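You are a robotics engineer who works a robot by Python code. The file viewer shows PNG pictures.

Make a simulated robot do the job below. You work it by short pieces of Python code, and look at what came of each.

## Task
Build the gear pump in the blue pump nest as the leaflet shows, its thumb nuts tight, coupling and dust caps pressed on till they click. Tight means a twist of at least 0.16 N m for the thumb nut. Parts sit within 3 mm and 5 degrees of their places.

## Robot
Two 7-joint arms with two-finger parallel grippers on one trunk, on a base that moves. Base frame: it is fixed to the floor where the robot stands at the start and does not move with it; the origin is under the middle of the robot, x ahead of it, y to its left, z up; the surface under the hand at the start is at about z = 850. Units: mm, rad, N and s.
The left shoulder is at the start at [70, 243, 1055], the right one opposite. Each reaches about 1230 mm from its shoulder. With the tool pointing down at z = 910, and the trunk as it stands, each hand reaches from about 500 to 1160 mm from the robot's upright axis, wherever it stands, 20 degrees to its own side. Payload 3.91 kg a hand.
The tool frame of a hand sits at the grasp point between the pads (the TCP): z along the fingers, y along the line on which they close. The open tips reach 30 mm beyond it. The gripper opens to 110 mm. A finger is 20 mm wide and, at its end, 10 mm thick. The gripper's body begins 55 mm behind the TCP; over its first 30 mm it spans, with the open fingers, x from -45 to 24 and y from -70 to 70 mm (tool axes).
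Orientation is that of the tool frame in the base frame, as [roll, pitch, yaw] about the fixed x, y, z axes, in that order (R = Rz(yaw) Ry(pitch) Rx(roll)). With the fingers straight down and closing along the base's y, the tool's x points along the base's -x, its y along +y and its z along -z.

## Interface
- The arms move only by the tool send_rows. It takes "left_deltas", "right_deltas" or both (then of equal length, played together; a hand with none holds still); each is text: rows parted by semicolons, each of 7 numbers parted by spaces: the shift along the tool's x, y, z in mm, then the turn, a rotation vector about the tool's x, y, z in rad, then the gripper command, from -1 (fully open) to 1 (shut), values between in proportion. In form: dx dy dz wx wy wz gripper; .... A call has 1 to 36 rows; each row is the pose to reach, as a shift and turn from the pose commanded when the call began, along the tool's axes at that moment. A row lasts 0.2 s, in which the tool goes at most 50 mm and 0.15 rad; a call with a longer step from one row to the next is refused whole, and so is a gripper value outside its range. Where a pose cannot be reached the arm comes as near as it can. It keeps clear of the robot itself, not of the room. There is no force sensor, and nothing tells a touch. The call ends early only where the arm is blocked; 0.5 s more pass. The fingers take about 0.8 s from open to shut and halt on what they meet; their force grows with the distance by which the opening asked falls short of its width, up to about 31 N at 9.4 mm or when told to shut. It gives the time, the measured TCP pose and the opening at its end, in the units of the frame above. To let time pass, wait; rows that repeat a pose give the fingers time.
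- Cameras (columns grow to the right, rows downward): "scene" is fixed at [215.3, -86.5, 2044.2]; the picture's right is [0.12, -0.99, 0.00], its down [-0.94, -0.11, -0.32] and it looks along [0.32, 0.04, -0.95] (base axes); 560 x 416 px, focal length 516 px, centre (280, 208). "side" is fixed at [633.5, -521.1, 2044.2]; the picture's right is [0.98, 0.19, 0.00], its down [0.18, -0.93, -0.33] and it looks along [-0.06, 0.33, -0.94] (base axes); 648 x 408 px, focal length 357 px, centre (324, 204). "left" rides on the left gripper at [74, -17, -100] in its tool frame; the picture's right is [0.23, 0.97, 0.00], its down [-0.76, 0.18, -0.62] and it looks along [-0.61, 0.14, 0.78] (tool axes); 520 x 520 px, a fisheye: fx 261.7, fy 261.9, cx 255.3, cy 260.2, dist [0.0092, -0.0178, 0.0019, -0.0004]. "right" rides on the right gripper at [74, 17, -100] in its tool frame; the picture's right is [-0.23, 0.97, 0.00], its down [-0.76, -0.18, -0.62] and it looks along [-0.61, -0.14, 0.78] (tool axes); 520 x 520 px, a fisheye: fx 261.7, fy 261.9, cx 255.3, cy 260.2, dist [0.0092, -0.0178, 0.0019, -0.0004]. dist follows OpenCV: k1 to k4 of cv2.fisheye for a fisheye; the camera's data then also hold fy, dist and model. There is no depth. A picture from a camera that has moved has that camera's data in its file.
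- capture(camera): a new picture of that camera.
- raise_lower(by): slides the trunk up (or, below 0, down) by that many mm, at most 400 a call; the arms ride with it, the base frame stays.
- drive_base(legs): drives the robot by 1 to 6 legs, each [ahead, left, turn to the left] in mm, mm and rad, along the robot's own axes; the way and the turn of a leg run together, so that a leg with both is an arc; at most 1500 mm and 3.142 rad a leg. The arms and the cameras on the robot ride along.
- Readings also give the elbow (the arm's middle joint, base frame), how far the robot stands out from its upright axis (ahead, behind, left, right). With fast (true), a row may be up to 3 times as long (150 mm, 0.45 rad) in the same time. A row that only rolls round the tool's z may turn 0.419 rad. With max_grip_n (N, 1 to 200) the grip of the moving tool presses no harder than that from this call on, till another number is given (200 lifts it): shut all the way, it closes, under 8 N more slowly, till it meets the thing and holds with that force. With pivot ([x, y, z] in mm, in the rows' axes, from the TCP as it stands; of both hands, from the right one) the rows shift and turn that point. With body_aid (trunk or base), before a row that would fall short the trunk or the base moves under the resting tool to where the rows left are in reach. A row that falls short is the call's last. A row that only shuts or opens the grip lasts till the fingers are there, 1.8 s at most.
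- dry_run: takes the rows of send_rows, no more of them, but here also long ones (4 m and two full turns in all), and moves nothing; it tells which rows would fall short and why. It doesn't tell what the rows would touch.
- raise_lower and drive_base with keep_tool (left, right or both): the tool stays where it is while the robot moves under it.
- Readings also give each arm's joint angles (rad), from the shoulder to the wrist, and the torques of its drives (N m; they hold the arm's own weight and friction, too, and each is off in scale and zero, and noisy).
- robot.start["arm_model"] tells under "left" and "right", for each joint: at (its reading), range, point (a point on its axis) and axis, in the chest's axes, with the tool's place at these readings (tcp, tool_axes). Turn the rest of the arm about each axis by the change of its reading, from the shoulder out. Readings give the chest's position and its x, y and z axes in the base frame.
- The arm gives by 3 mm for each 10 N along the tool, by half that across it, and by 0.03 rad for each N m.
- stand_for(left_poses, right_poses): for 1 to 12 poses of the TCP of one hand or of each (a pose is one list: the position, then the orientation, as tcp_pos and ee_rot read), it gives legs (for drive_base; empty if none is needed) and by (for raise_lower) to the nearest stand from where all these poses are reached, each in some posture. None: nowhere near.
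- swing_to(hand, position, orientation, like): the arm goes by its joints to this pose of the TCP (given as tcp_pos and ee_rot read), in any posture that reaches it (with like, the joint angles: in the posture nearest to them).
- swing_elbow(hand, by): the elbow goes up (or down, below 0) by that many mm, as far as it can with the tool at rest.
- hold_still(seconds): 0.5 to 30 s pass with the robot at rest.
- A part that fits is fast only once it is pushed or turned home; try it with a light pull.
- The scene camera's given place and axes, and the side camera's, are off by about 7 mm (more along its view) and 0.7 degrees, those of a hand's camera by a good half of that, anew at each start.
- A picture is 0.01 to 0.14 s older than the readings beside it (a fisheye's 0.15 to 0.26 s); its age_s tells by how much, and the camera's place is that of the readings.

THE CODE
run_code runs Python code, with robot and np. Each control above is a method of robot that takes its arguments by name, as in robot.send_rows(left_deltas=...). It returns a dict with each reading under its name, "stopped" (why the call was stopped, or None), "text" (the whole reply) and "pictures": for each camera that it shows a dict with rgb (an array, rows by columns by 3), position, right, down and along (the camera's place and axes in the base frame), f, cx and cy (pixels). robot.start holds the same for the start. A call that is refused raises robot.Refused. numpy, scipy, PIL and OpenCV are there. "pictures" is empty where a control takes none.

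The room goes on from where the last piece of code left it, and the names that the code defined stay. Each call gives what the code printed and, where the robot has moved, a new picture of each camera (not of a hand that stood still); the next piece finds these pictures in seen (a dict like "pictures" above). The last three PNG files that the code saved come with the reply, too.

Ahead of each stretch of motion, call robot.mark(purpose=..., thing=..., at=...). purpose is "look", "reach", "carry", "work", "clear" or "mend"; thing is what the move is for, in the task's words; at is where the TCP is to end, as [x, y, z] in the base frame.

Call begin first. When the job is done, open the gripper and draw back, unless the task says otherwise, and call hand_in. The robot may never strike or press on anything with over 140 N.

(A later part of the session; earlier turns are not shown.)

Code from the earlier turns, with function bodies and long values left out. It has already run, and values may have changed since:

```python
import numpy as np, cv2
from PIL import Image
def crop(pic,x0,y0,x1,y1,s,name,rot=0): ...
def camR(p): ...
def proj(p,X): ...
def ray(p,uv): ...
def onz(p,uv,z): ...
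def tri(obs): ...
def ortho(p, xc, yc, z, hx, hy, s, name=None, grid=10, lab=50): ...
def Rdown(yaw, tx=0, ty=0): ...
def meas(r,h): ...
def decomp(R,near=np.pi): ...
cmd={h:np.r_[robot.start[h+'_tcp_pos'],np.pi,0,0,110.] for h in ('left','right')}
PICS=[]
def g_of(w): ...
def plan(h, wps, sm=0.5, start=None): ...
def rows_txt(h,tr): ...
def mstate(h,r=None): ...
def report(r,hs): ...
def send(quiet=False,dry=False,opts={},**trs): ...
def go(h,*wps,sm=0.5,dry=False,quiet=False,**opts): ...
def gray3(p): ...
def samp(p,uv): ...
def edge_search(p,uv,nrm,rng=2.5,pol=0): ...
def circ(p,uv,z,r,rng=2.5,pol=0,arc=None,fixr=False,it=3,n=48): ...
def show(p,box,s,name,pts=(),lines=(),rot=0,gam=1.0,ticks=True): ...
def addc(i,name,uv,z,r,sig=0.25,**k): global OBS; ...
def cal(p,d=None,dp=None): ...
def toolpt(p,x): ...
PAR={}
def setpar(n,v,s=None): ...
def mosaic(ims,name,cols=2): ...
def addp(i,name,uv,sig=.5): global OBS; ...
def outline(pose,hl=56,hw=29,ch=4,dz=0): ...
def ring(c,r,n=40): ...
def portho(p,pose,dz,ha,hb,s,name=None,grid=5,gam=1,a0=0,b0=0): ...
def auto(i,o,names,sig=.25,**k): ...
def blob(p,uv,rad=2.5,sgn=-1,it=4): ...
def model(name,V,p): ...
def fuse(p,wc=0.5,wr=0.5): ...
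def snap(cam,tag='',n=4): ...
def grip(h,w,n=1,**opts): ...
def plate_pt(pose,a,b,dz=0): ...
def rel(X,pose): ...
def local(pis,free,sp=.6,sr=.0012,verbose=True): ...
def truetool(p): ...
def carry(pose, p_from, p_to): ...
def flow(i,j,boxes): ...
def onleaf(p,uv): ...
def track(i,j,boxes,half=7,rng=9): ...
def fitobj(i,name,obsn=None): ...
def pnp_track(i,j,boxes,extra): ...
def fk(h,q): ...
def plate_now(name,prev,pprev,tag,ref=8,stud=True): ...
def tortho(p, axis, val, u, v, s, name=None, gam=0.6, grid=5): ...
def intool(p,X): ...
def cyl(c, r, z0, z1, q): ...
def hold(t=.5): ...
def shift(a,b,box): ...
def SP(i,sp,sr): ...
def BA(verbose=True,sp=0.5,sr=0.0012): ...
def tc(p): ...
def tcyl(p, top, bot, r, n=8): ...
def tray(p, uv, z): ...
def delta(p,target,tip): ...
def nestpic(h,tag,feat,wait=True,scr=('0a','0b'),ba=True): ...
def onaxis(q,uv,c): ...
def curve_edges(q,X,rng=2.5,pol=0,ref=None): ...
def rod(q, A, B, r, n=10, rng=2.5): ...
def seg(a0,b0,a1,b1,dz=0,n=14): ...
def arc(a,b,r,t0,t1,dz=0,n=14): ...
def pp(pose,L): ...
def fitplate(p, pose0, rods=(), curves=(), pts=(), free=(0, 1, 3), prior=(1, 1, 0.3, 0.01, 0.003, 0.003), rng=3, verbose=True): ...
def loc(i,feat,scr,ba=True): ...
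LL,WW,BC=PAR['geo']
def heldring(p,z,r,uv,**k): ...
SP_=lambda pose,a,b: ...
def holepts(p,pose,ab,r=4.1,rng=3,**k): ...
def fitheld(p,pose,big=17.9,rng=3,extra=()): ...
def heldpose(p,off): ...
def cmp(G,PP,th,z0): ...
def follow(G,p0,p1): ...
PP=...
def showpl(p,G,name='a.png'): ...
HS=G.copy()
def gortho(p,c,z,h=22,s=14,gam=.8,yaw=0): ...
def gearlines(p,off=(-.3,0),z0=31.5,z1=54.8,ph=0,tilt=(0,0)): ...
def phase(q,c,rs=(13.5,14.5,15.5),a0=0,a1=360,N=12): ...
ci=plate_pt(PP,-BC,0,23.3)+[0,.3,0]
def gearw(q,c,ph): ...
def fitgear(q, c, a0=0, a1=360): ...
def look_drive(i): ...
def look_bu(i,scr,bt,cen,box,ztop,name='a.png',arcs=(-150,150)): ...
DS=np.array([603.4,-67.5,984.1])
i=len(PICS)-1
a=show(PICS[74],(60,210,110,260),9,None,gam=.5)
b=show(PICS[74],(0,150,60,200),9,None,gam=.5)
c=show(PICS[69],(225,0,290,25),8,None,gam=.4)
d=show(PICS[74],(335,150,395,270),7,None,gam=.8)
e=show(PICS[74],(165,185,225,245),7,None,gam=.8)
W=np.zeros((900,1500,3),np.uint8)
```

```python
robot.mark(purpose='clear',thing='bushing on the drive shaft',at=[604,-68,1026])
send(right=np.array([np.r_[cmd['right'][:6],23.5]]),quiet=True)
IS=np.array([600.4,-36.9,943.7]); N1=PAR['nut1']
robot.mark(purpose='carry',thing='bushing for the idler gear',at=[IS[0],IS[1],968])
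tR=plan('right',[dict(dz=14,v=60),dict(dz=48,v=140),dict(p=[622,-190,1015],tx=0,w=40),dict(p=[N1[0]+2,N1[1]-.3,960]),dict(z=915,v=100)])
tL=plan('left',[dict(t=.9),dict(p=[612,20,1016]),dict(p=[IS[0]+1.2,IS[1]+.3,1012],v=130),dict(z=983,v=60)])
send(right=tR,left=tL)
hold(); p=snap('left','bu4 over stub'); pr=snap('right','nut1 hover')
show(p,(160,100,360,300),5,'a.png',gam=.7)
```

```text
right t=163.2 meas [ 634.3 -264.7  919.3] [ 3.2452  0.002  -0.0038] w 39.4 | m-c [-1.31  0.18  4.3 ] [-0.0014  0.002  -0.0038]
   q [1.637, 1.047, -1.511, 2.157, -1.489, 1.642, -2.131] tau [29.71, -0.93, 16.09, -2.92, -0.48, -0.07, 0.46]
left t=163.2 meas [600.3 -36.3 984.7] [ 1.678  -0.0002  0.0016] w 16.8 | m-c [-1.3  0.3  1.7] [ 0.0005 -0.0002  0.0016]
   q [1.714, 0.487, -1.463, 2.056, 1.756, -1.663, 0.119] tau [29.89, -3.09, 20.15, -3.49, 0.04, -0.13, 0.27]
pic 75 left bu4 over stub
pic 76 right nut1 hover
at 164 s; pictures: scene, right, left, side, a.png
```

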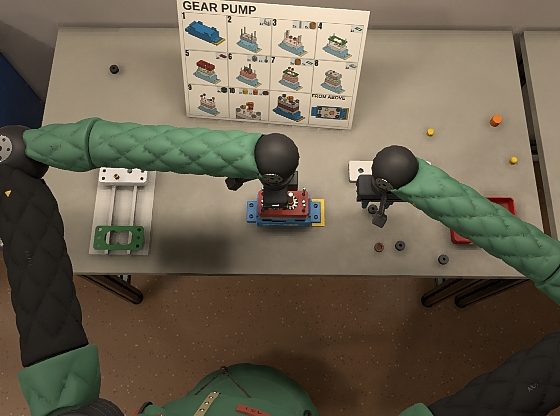

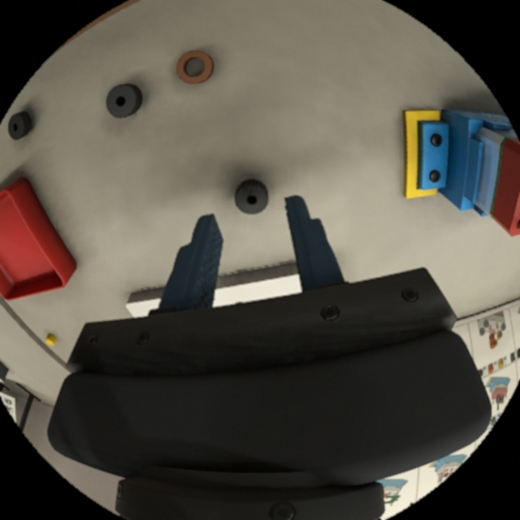

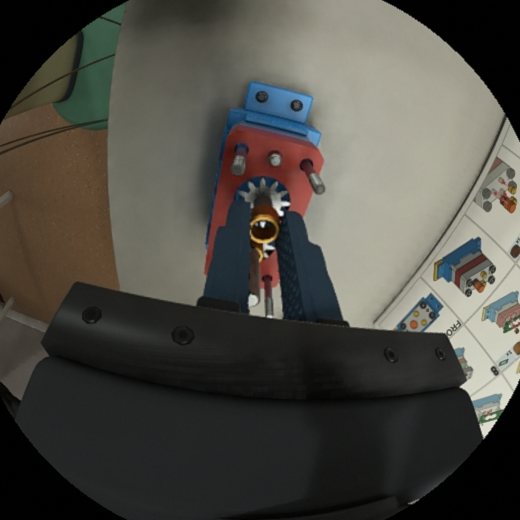

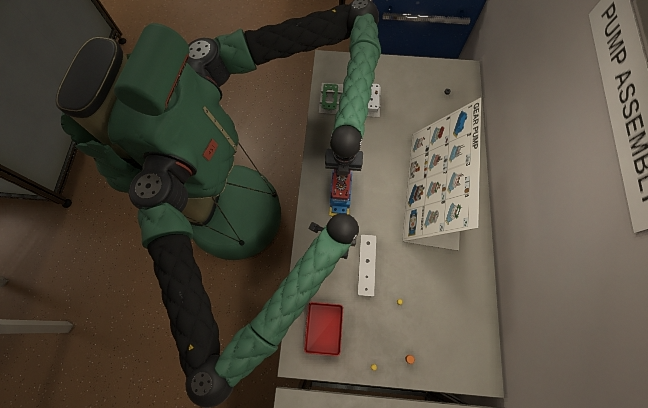

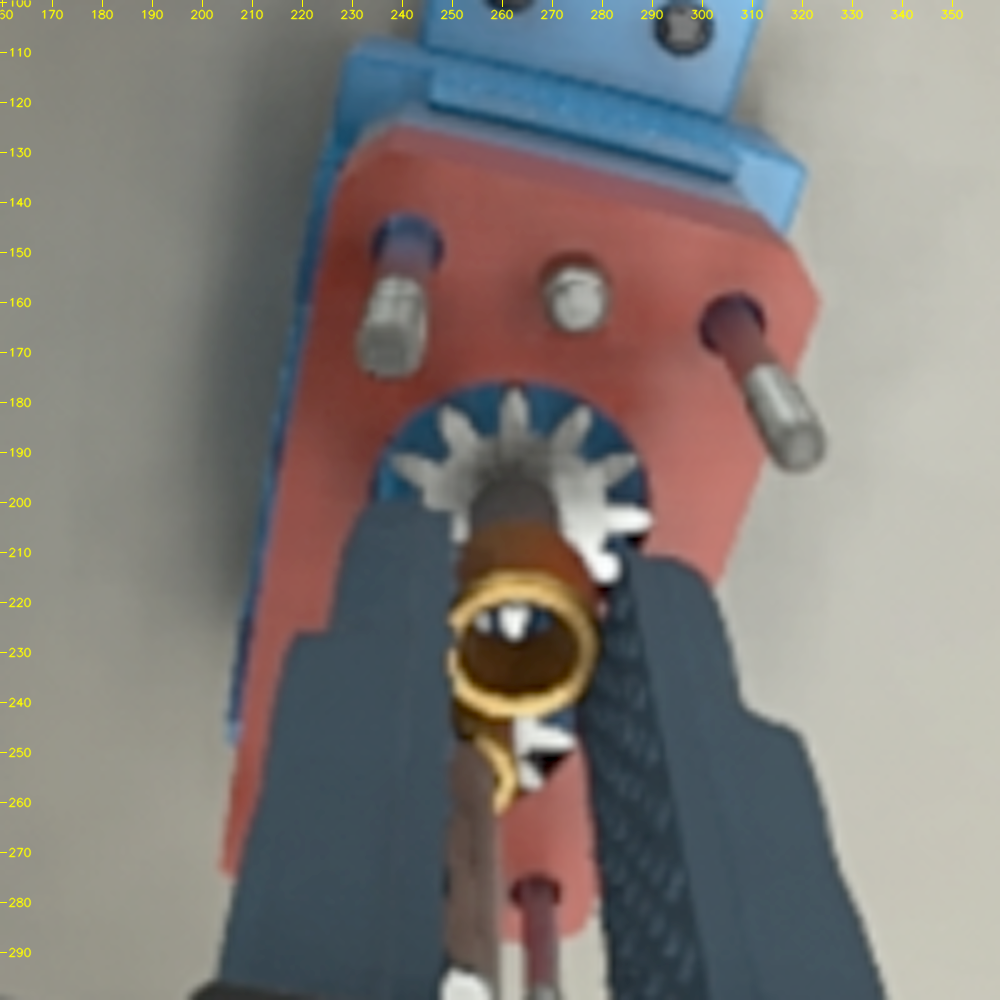

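```python
p=PICS[75]; loc(75,{},['0a','0b'],ba=False); q=cal(p)
print('idler',fitgear(q,ci,10,200))
c=circ(q,plate_pt(HS,-BC,0),929.5,17.9,arc=(20,180),fixr=True); print('bore',c['c'],c['rms'])
uv,nn,ok,off,wd=rod(q,np.r_[IS[:2],931],np.r_[IS[:2],941],5.8); print(np.round(off,2),np.round(wd,2),nn[0])
print(heldring(p,22.7,6.25,(263.5,229.3),pol=1,rng=1.5), heldring(p,22.7,8.2,(263.5,229.3),pol=-1,rng=1.5))
bt=np.array([-.7,0,22.7])
L=[(l,1) for l in cyl(IS,5.8,930.7,943.7,q)]+tcyl(p,bt,bt+[0,0,13.7],8.5)+tcyl(p,bt,bt+[0,0,13.7],6.25)[2:]+[(gearw(q,np.r_[IS[:2],930.7],-.175),3)]
a=show(p,(230,170,298,250),10,None,lines=L,gam=.6); b=show(p,(230,170,298,250),10,None,gam=.6); Image.fromarray(np.hstack([a,b])).save('a.png'); print(delta(p,IS,bt+[0,0,13.7]))
```

```text
true-cmd [-1.68  0.06  1.77] [0.0002 0.002  0.0005]
idler (array([600.76378845, -37.20657412, 930.72303728]), np.float64(-0.17019080955221785))
bore [599.94892706 -37.3011236  929.5       ] 0.0565508882915911
[-0.1  -0.08 -0.04 -0.01 -0.02 -0.07 -0.1  -0.16 -0.02  0.31] [ 0.01  0.05  0.01 -0.01  0.03  0.13  0.33  0.7   1.47  1.75] [ 0.99145167 -0.13047448]
(array([-1.00795299,  0.08379816, 22.69933809]), np.float64(6.408410225923482), 0.10596243159503071) (array([-1.2121624 ,  0.18832649, 22.69890222]), np.float64(8.146156242036094), 0.06527461341671703)
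[ 0.42325708  0.25999777 -4.66967086]
at 164 s; pictures: a.png
```

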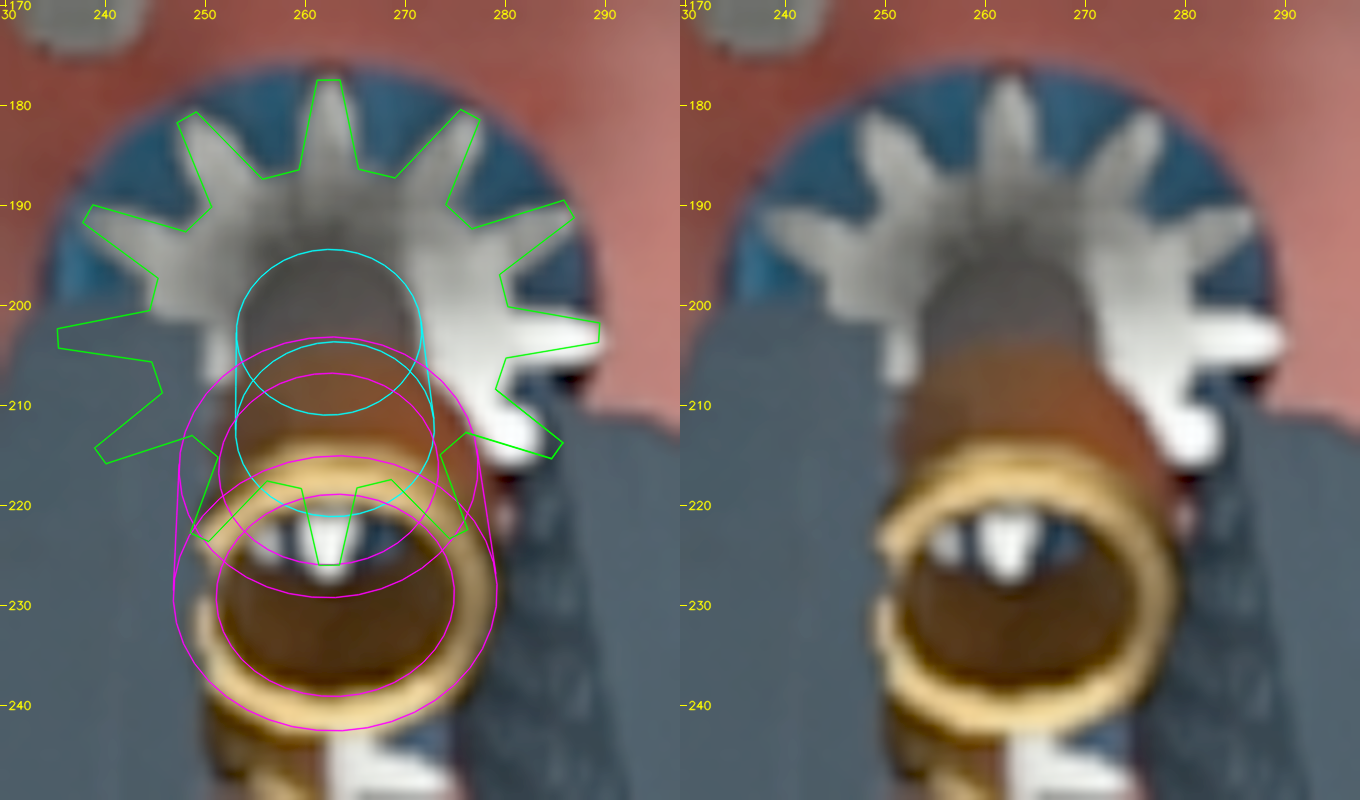

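```python
go('left',dict(dx=.45,dy=.35,dz=-1,t=.2),dict(dz=-15.6,v=13),sm=.2)
hold(); p=snap('left','bu4 down'); i=len(PICS)-1; loc(i,{},['0a','0b'],ba=False); q=cal(p)
L=[(l,1) for l in cyl(IS,5.8,930.7,943.7,q)[3:]]+tcyl(p,bt,bt+[0,0,13.7],8.5)+tcyl(p,bt,bt+[0,0,13.7],6.25)[2:3]
a=show(p,(230,170,298,270),9,None,lines=L,gam=.6); b=show(p,(230,170,298,270),9,None,gam=.6); Image.fromarray(np.hstack([a,b])).save('a.png'); print(delta(p,np.r_[IS[:2],930.7],bt+[0,0,13.7]))
```

```text
left t=165.4 meas [600.4 -37.8 966.6] [ 1.678   0.0021 -0.0004] w 16.8 | m-c [-1.65 -1.55  0.2 ] [ 0.0005  0.0021 -0.0004]
   q [1.703, 0.489, -1.485, 2.061, 1.735, -1.644, 0.12] tau [29.29, -2.75, 20.16, -2.8, -0.07, 0.01, 0.24]
pic 77 left bu4 down
true-cmd [-1.84 -0.79  1.73] [-0.0004  0.0002 -0.0003]
[ 0.10739157  0.82620691 -1.02582285]
at 166 s; pictures: scene, left, side, a.png
```

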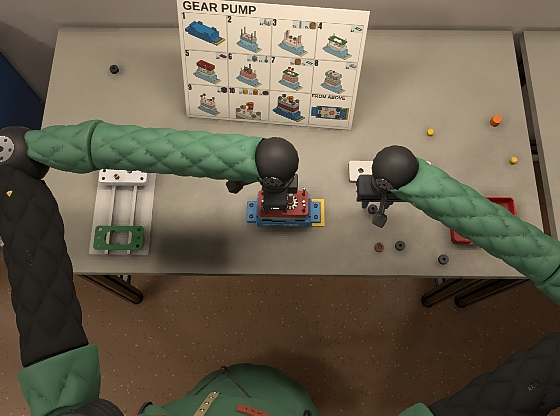

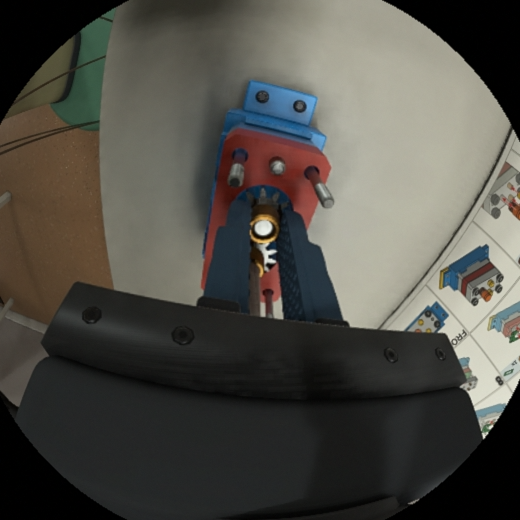

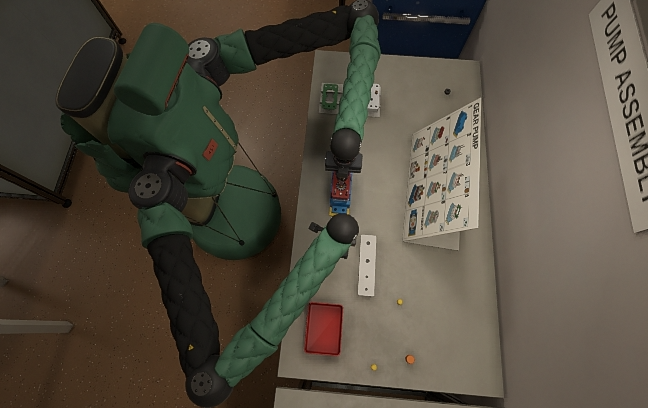

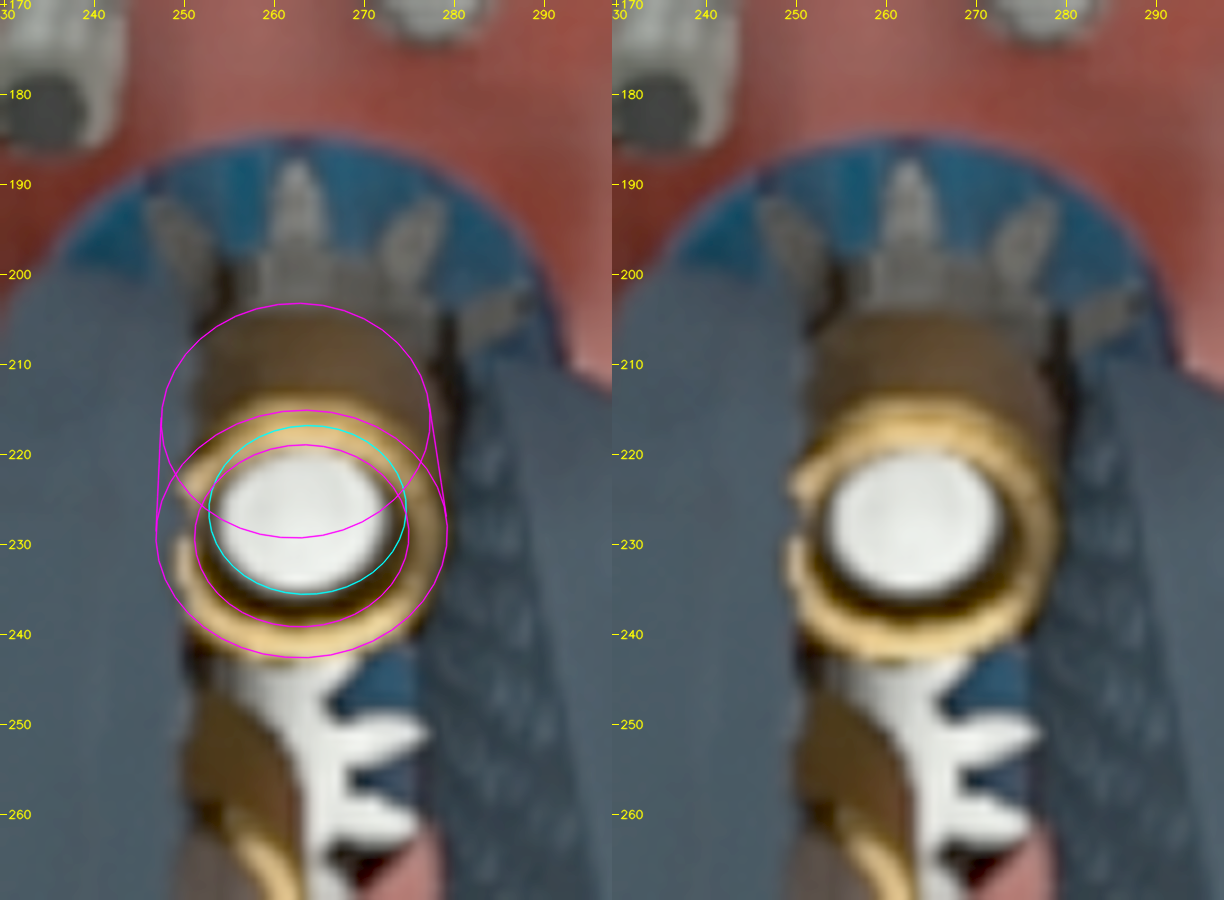

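```python
pr=PICS[76]; tc(pr); q=cal(pr)
c=circ(q,(251.6,199.6),864,3.2,pol=1,rng=2); c2=circ(q,c['c'],864,11,pol=1,rng=3,arc=(-90,90)); print(c['c'],c['r'],c2['c'],c2['r'],c2['rms'])
d=delta(pr,c['c'],[0,0,22]); print(d)
assert np.abs(d[:2]).max()<4
robot.mark(purpose='clear',thing='bushing on the idler gear',at=[601,-37,1010])
send(left=np.array([np.r_[cmd['left'][:6],26]]),quiet=True)
G1=PAR['g1']
robot.mark(purpose='reach',thing='second gasket',at=[G1[0],G1[1],890.5])
tL=plan('left',[dict(dz=14,v=60),dict(dz=34,v=140),dict(p=[580,50,1012]),dict(p=[G1[0]+2.3,G1[1]+1.2,945],yaw=1.682,tx=-.002,ty=-.003,w=70),dict(z=890,v=90)])
tR=plan('right',[dict(t=1),dict(dx=d[0],dy=d[1],dz=-12,dty=.002,v=50),dict(dz=d[2]+12,v=40,w=36)])
send(left=tL,right=tR)
hold(); p=snap('left','at gasket 1'); pr=snap('right','nut1 around')
show(p,(150,70,390,350),4,'a.png',gam=.7,lines=[proj(cal(p),outline(G1,57,29,5))])
show(pr,(205,170,305,270),8,'b.png',gam=.6)
```

```text
true-cmd [0.73 0.5  4.64] [-0.001   0.0029 -0.004 ]
[ 635.58620847 -264.74344637  864.        ] 3.1573223170813094 [ 635.34402044 -264.85007134  864.        ] 10.997208192541144 0.03177783960122571
[ -0.84645444  -0.43017768 -33.63573762]
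left t=171.4 meas [492.6 322.3 891.2] [ 1.683   0.0001 -0.0006] w 69.7 | m-c [-2.01 -1.01  1.2 ] [0.001  0.0021 0.0024]
   q [1.56, 1.318, -1.475, 2.452, 1.628, -1.625, -0.321] tau [14.93, -2.12, 16.37, -0.6, -0.09, -0.05, 0.25]
right t=171.4 meas [ 633.3 -264.9  883.9] [3.2462 0.0009 0.0071] w 36.8 | m-c [-1.47  0.41  2.54] [-0.0004  0.0009  0.0051]
   q [1.597, 1.056, -1.548, 2.159, -1.534, 1.599, -2.143] tau [30.54, -1.18, 15.74, -2.17, -0.39, -0.05, 0.52]
pic 78 left at gasket 1
pic 79 right nut1 around
at 172 s; pictures: scene, right, left, side, a.png, b.png
```

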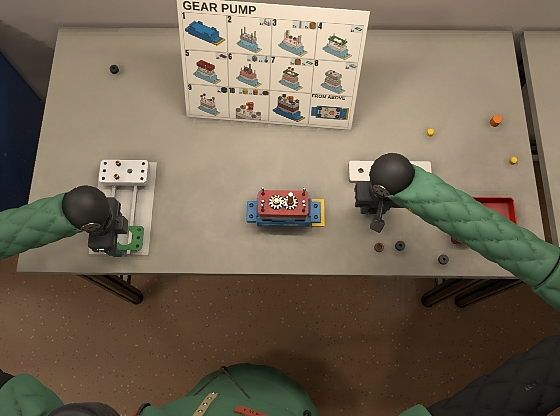

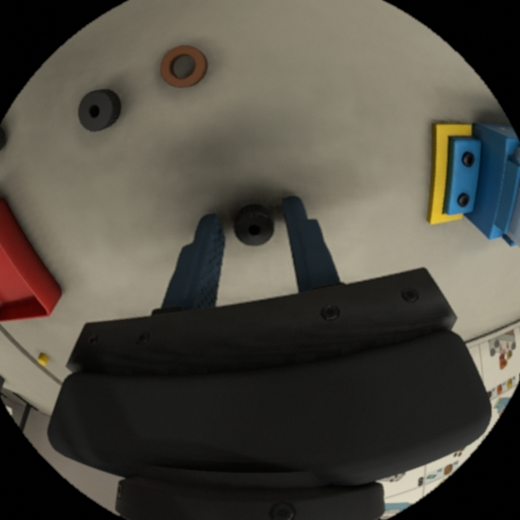

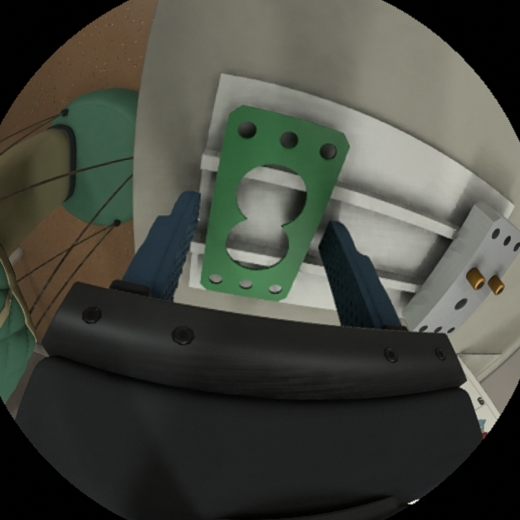

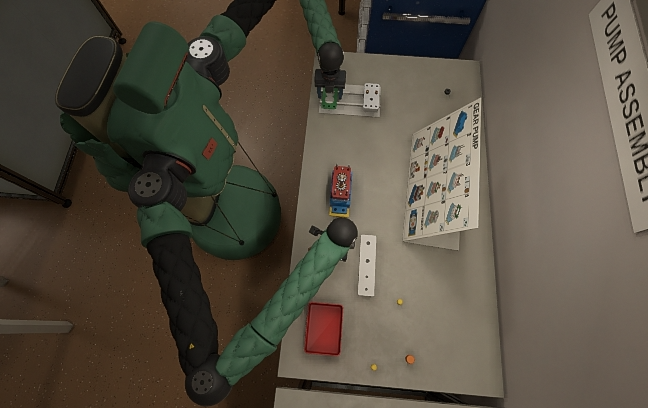

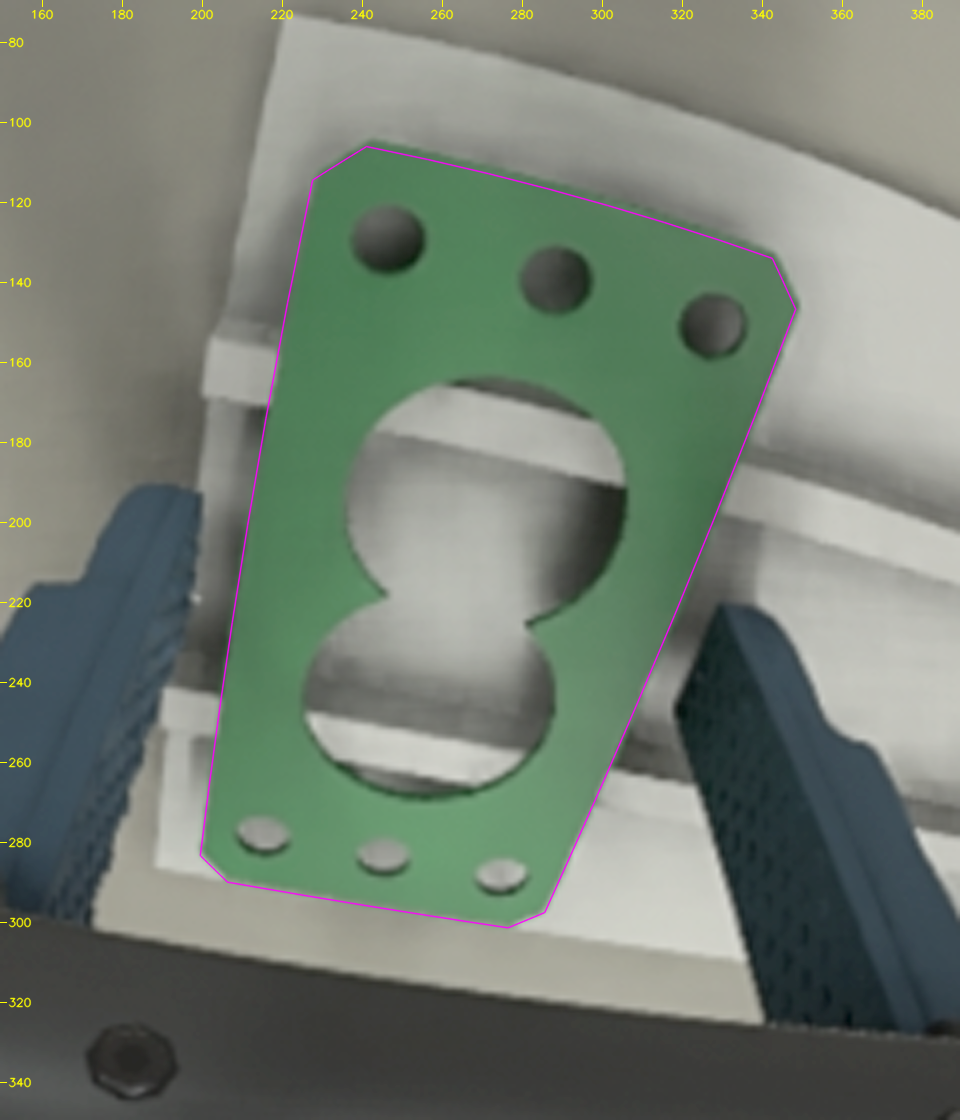

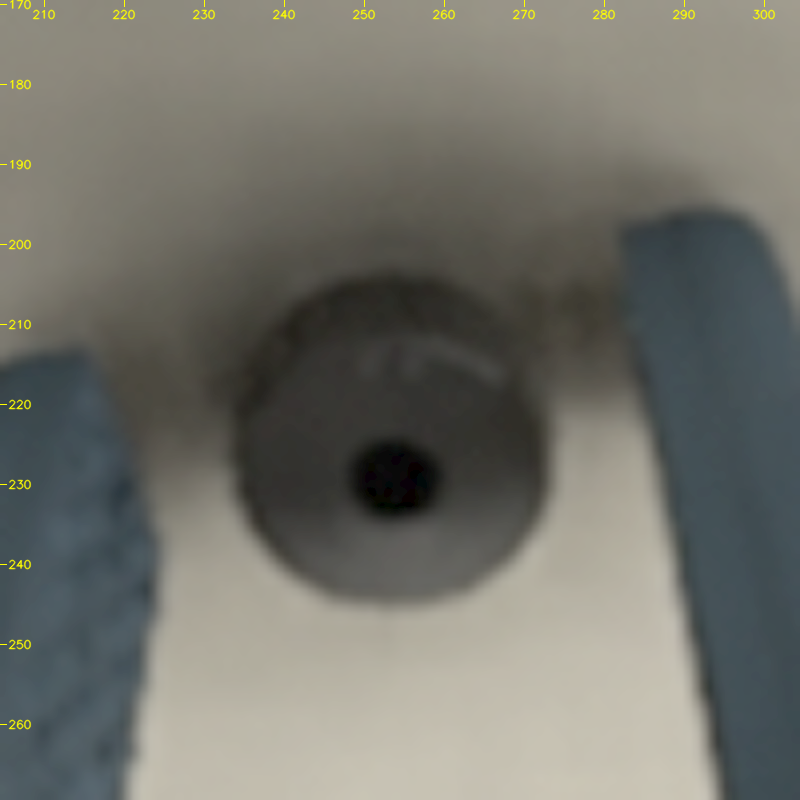

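```python
p=PICS[78]; tc(p)
G=fitheld(p,np.r_[G1,0,0]); print(intool(p,G), 'yaw rel',G[3]+np.pi/2-decomp(truetool(p)[1],1.68)[0], decomp(truetool(p)[1],1.68)); print(delta(p,G[:3],[0,0,25]))
G78=G.copy()
pr=PICS[79]; tc(pr); q=cal(pr)
c=circ(q,(254,229.4),864,3.2,pol=1,rng=2); c2=circ(q,c['c'],864,11,pol=1,rng=3,arc=(-90,90)); print(c['c'],c['r'],c2['c'],c2['r'],c2['rms'],intool(pr,c['c']),intool(pr,c2['c']))
print(tri([(cal(PICS[76]),np.array([251.6,199.6])),(q,c['uv'])]))
```

```text
true-cmd [-2.09 -1.65  1.85] [0.0015 0.0009 0.0025]
pose [492.277 322.952 865.918   0.104   0.001   0.   ] +- [0.084 0.084 0.222 0.002 0.003 0.008] [('c0', 14, 0.11), ('c1', 13, 0.11), ('c2', 6, 0.0), ('c3', 14, -0.05), ('c4', 14, 0.08), ('c5', 4, -0.14), [0.1, 0.14], [0.0, -0.09], [-0.19, 0.09]]
[ 1.34785188 -0.10866183 25.92637448] yaw rel -0.008348525574805699 [ 1.68354402 -0.00108609 -0.00052395]
[-0.25913155  1.32606156 -0.92795115]
true-cmd [-1.25  0.14  3.62] [0.0001 0.0022 0.0048]
[ 634.79548937 -264.20548679  864.        ] 3.3161859094444606 [ 634.44070149 -264.30472506  864.        ] 10.958202352235935 0.053616603742989336 [-1.51203197  0.76472103 20.97842304] [-1.14880051  0.70323283 20.98060999]
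(array([ 638.56770076, -264.89231303,  857.6747449 ]), [array([ 0.2, -0. ]), array([-0.3,  0. ])])
at 172 s; pictures: none, as the robot has not moved
```

```python
q=cmd['left'].copy(); q[:4]+=[-.25,1.3,-.7,-.006]; q1=q.copy(); q1[6]=65; q2=q.copy(); q2[6]=0
send(left=np.array([q1,q2,q2]),opts=dict(max_grip_n=16))
robot.mark(purpose='carry',thing='second gasket',at=[PP[0],PP[1],960])
P2=PP+[.4,.25,0,0]
go('left',dict(dz=14,v=60),dict(p=[510,280,960]),dict(p=[575,70,1022],yaw=np.pi/2+.104),dict(p=[P2[0]+1.6,P2[1]+.5,1020],v=150),dict(z=997,v=50))
hold(); p=snap('left','gasket 1 over studs'); i=len(PICS)-1; loc(i,{},['0a','0b'],ba=False)
G=fitheld(p,heldpose(p,[0,0,25.2])); print(intool(p,G)); cmp(G,P2,1.5,59.2); showpl(p,G)
```

```text
left t=173.1 meas [492.5 324.  891. ] [ 1.678  -0.0001  0.0006] w 57.1 | m-c [-1.86 -0.61  1.7 ] [0.002  0.0019 0.0036]
   q [1.559, 1.323, -1.473, 2.452, 1.628, -1.623, -0.333] tau [15.0, -1.97, 16.62, -0.55, -0.18, 0.18, 0.32]
left t=177.8 meas [601.8 -51.  995.8] [ 1.678   0.0022 -0.0014] w 57.1 | m-c [-1.89  0.49 -1.2 ] [0.0032 0.0042 0.0016]
   q [1.74, 0.459, -1.463, 2.03, 1.778, -1.663, 0.127] tau [30.04, -3.24, 20.19, -3.95, -0.01, -0.19, 0.35]
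pic 80 left gasket 1 over studs
true-cmd [-2.49  0.25 -0.69] [0.0033 0.0034 0.002 ]
pose [601.362 -51.993 970.902   0.106   0.003   0.002] +- [0.091 0.099 0.235 0.002 0.003 0.008] [('c0', 13, 0.03), ('c1', 14, 0.1), ('c2', 6, -0.01), ('c3', 14, -0.02), ('c4', 14, -0.05), ('c5', 4, 0.47), [0.05, -0.19], [0.01, 0.29], [-0.56, -0.07]]
[-0.79372699  0.04862536 25.41023469]
(-1, -1) [-0.06 -0.79  2.97] (-1, 1) [-0.11 -0.79  2.9 ] (1, -1) [-0.06 -0.67  2.66] (1, 1) [-0.11 -0.67  2.59] 
centre off [-0.73  0.01  2.78] yaw 0.0013 tilt [0.0032 0.0022]
at 178 s; pictures: scene, left, side, a.png
```

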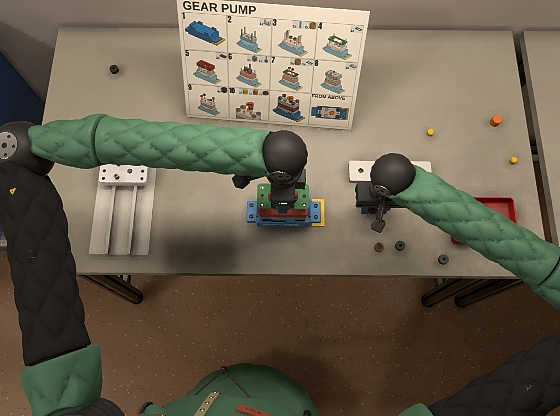

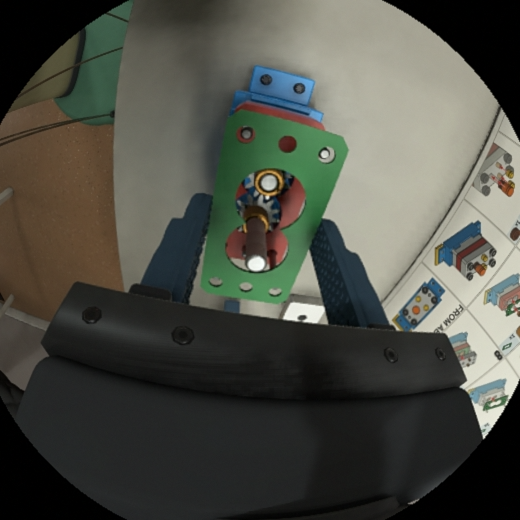

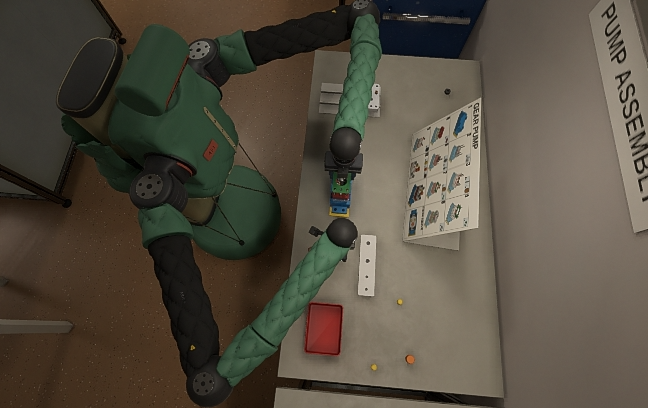

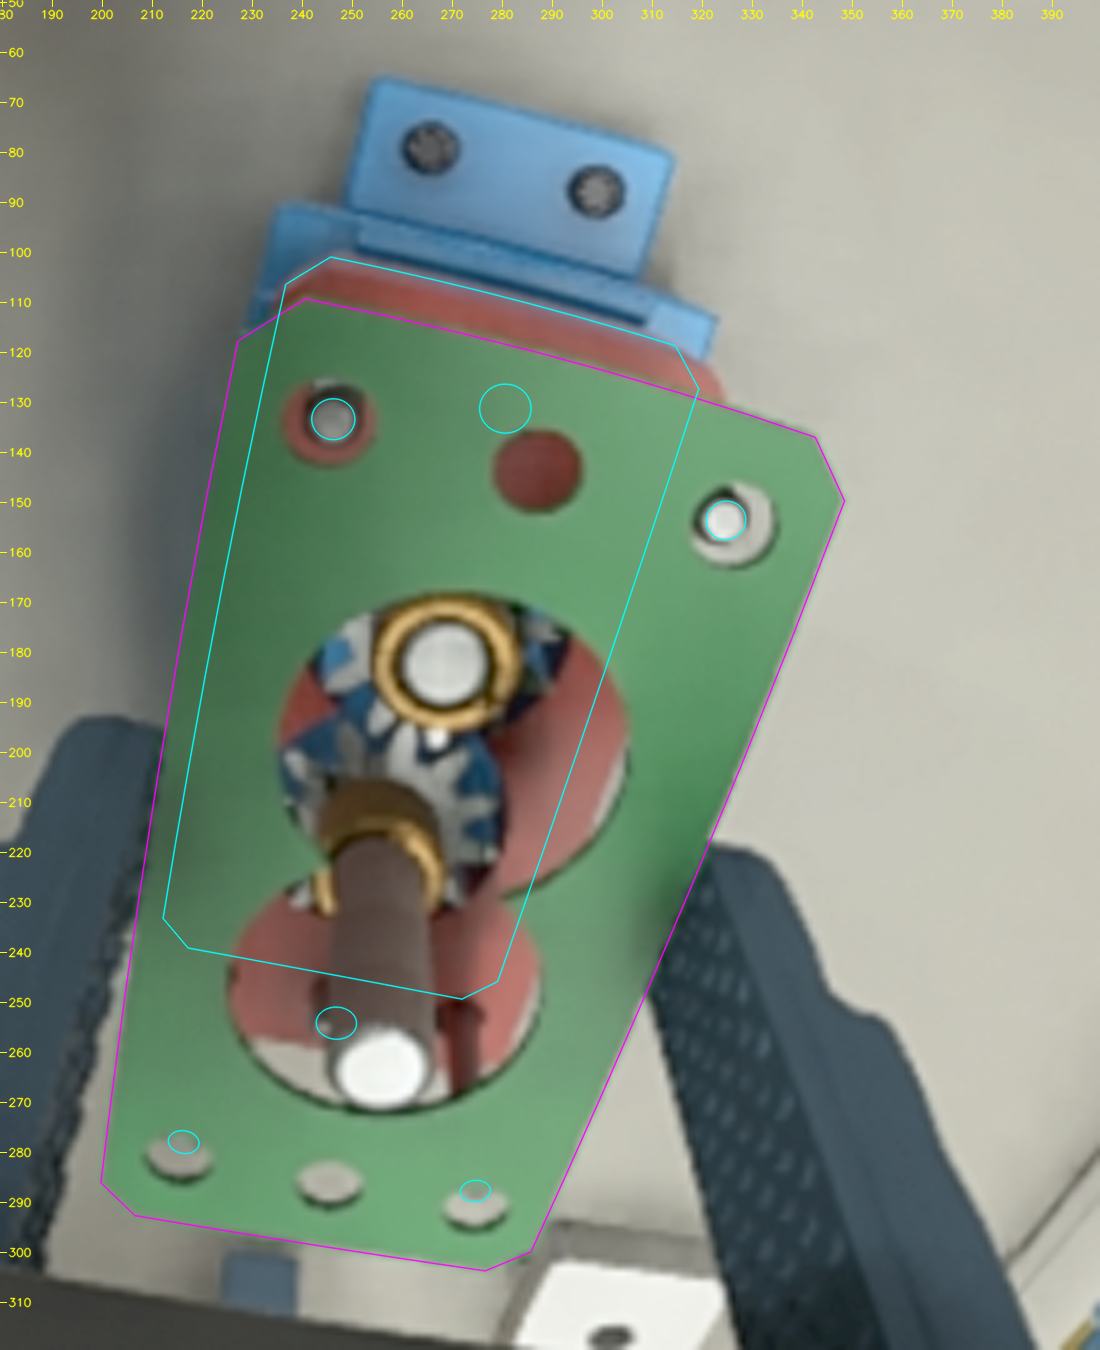

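```python
go('left',dict(dx=.7,dz=-.5,dyaw=-.001,t=.2),dict(dz=-7,v=18),dict(dz=-23,v=35),dict(dz=-4.5,v=15),sm=.3)
hold(); p=snap('left','gasket 1 down'); i=len(PICS)-1; loc(i,{},['0a','0b'],ba=False)
G=fitheld(p,heldpose(p,[-.8,0,25.4]),big=0); print(intool(p,G)); cmp(G,P2,1.5,22.1); showpl(p,G)
```

```text
left t=180.5 meas [602.6 -51.3 962.1] [ 1.678   0.0022 -0.0014] w 57.1 | m-c [-1.79  0.19  0.1 ] [0.0042 0.0042 0.0016]
   q [1.7, 0.461, -1.489, 2.044, 1.728, -1.641, 0.133] tau [30.22, -3.66, 19.81, -2.03, -0.13, 0.01, 0.25]
pic 81 left gasket 1 down
true-cmd [-2.65 -0.32  0.61] [0.0044 0.0027 0.0017]
pose [601.988 -52.44  937.283   0.104  -0.001   0.009] +- [0.121 0.13  0.304 0.003 0.004 0.014] [('c0', 14, 0.09), ('c1', 14, 0.03), ('c2', 6, 0.02), ('c3', 9, 0.14), [0.47, 0.25], [-1.58, -0.55], [0.24, 0.08]]
[-0.66546049  0.14617549 25.33034899]
(-1, -1) [ 0.44 -0.17  6.46] (-1, 1) [ 0.43 -0.17  6.09] (1, -1) [ 0.44 -0.16  6.43] (1, 1) [ 0.43 -0.16  6.06] 
centre off [-0.12 -0.45  6.26] yaw 0.0001 tilt [-0.0006  0.0093]
at 181 s; pictures: scene, left, side, a.png
```

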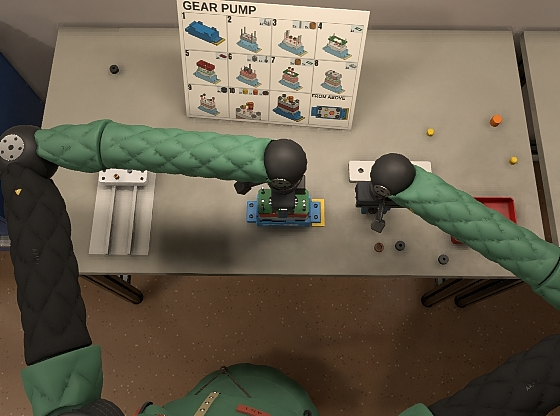

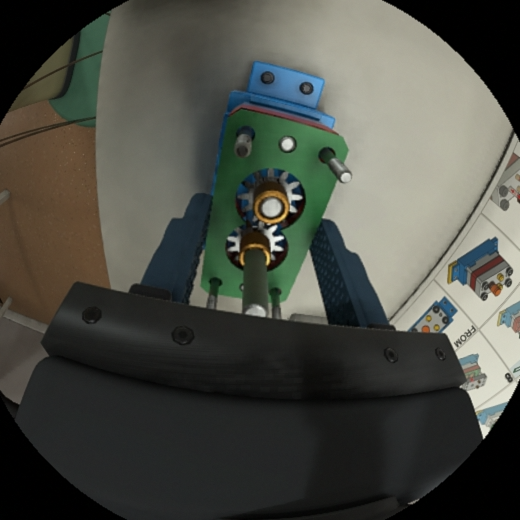

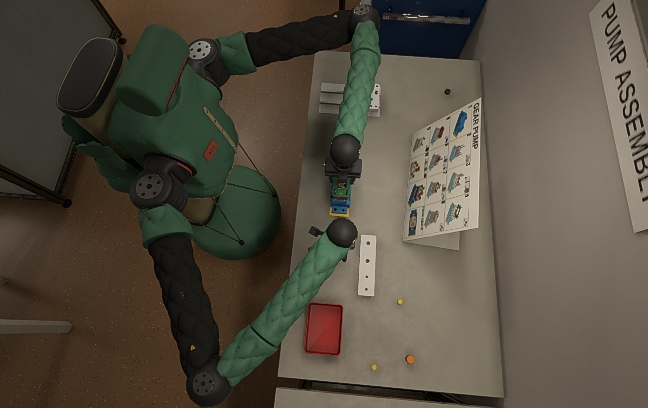

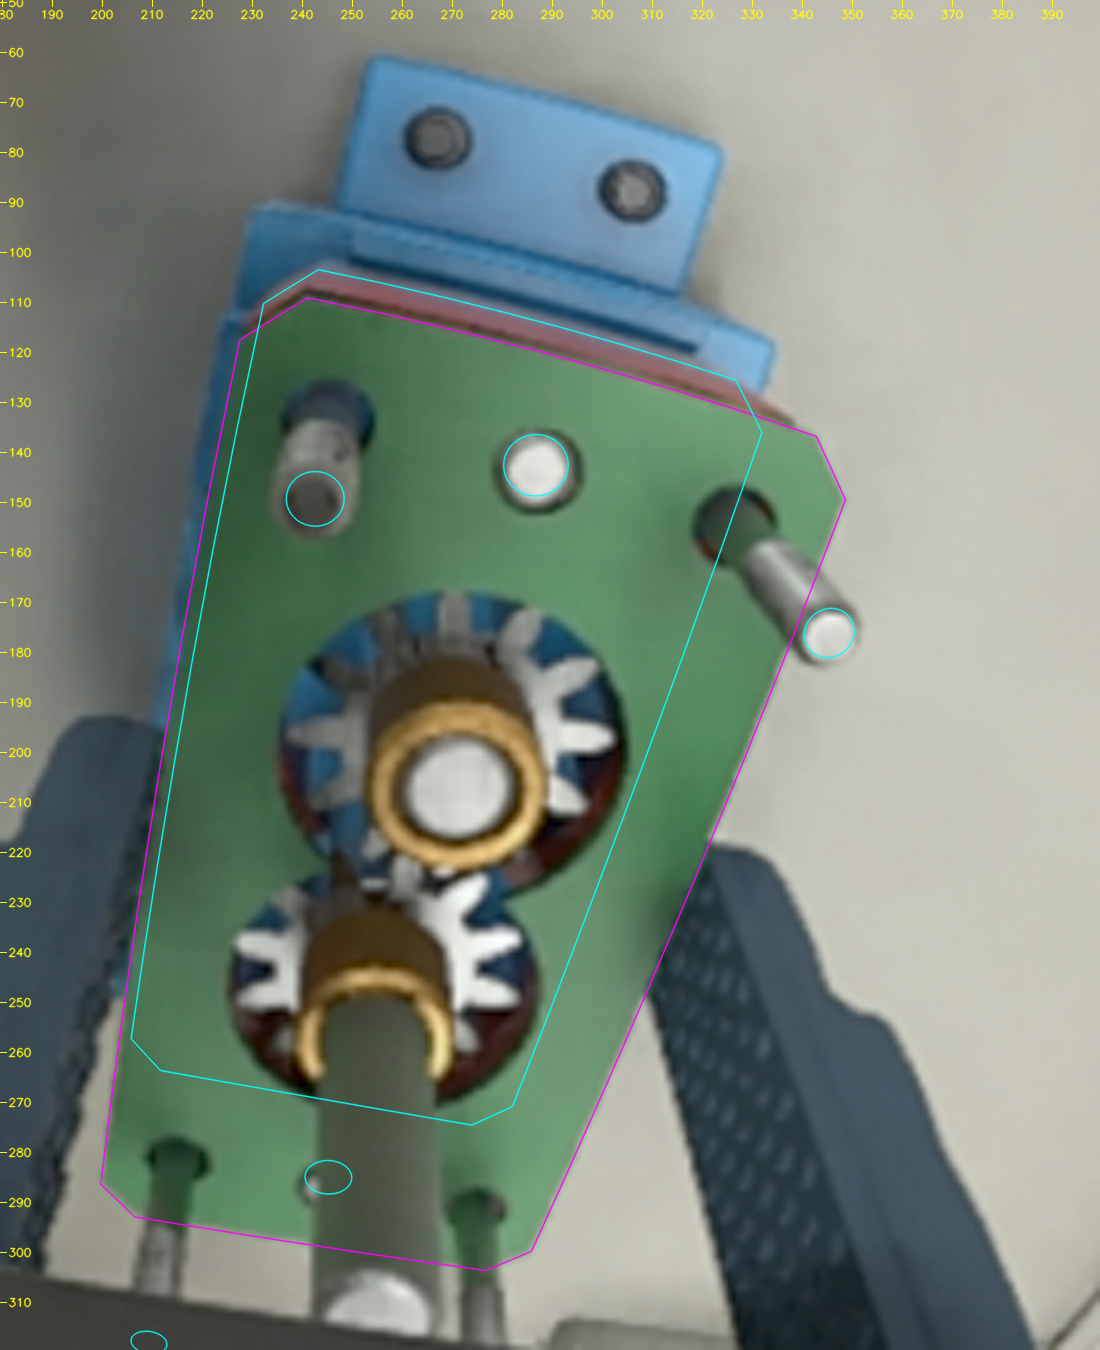

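```python
t=plan('left',[dict(dy=.3,dz=-2.1,v=12)],sm=.2); t=np.vstack([t,np.r_[t[-1,:6],72]])
send(left=t,opts=dict(max_grip_n=200))
p=snap('left','gasket 1 released'); i=len(PICS)-1; loc(i,{},['0a','0b'],ba=False)
G=fitheld(p,np.r_[P2[:2],931.2,P2[3],0,0],big=0); cmp(G,P2,1.5,22.1); showpl(p,G)
```

```text
left t=181.9 meas [602.5 -51.3 960.4] [1.679  0.0019 0.0008] w 72.2 | m-c [-1.89 -0.11  0.5 ] [0.0052 0.0039 0.0038]
   q [1.698, 0.459, -1.491, 2.042, 1.726, -1.641, 0.129] tau [30.23, -2.15, 19.99, -1.77, -0.11, 0.0, 0.23]
pic 82 left gasket 1 released
true-cmd [-2.01 -0.63  0.42] [0.0051 0.0035 0.0036]
pose [601.916 -52.08  931.19    0.091  -0.002  -0.011] +- [0.109 0.105 0.26  0.002 0.004 0.011] [('c0', 14, -0.08), ('c1', 14, 0.14), ('c2', 6, -0.04), ('c3', 8, 0.08), [-0.25, 0.13], [0.2, -1.41], [-0.12, 0.06]]
(-1, -1) [-0.18  0.43 -0.21] (-1, 1) [0.33 0.43 0.22] (1, -1) [-0.18 -0.76  0.11] (1, 1) [ 0.32 -0.76  0.54] 
centre off [-0.16 -0.09  0.17] yaw -0.013 tilt [-0.0024 -0.0112]
at 182 s; pictures: scene, left, side, a.png
```

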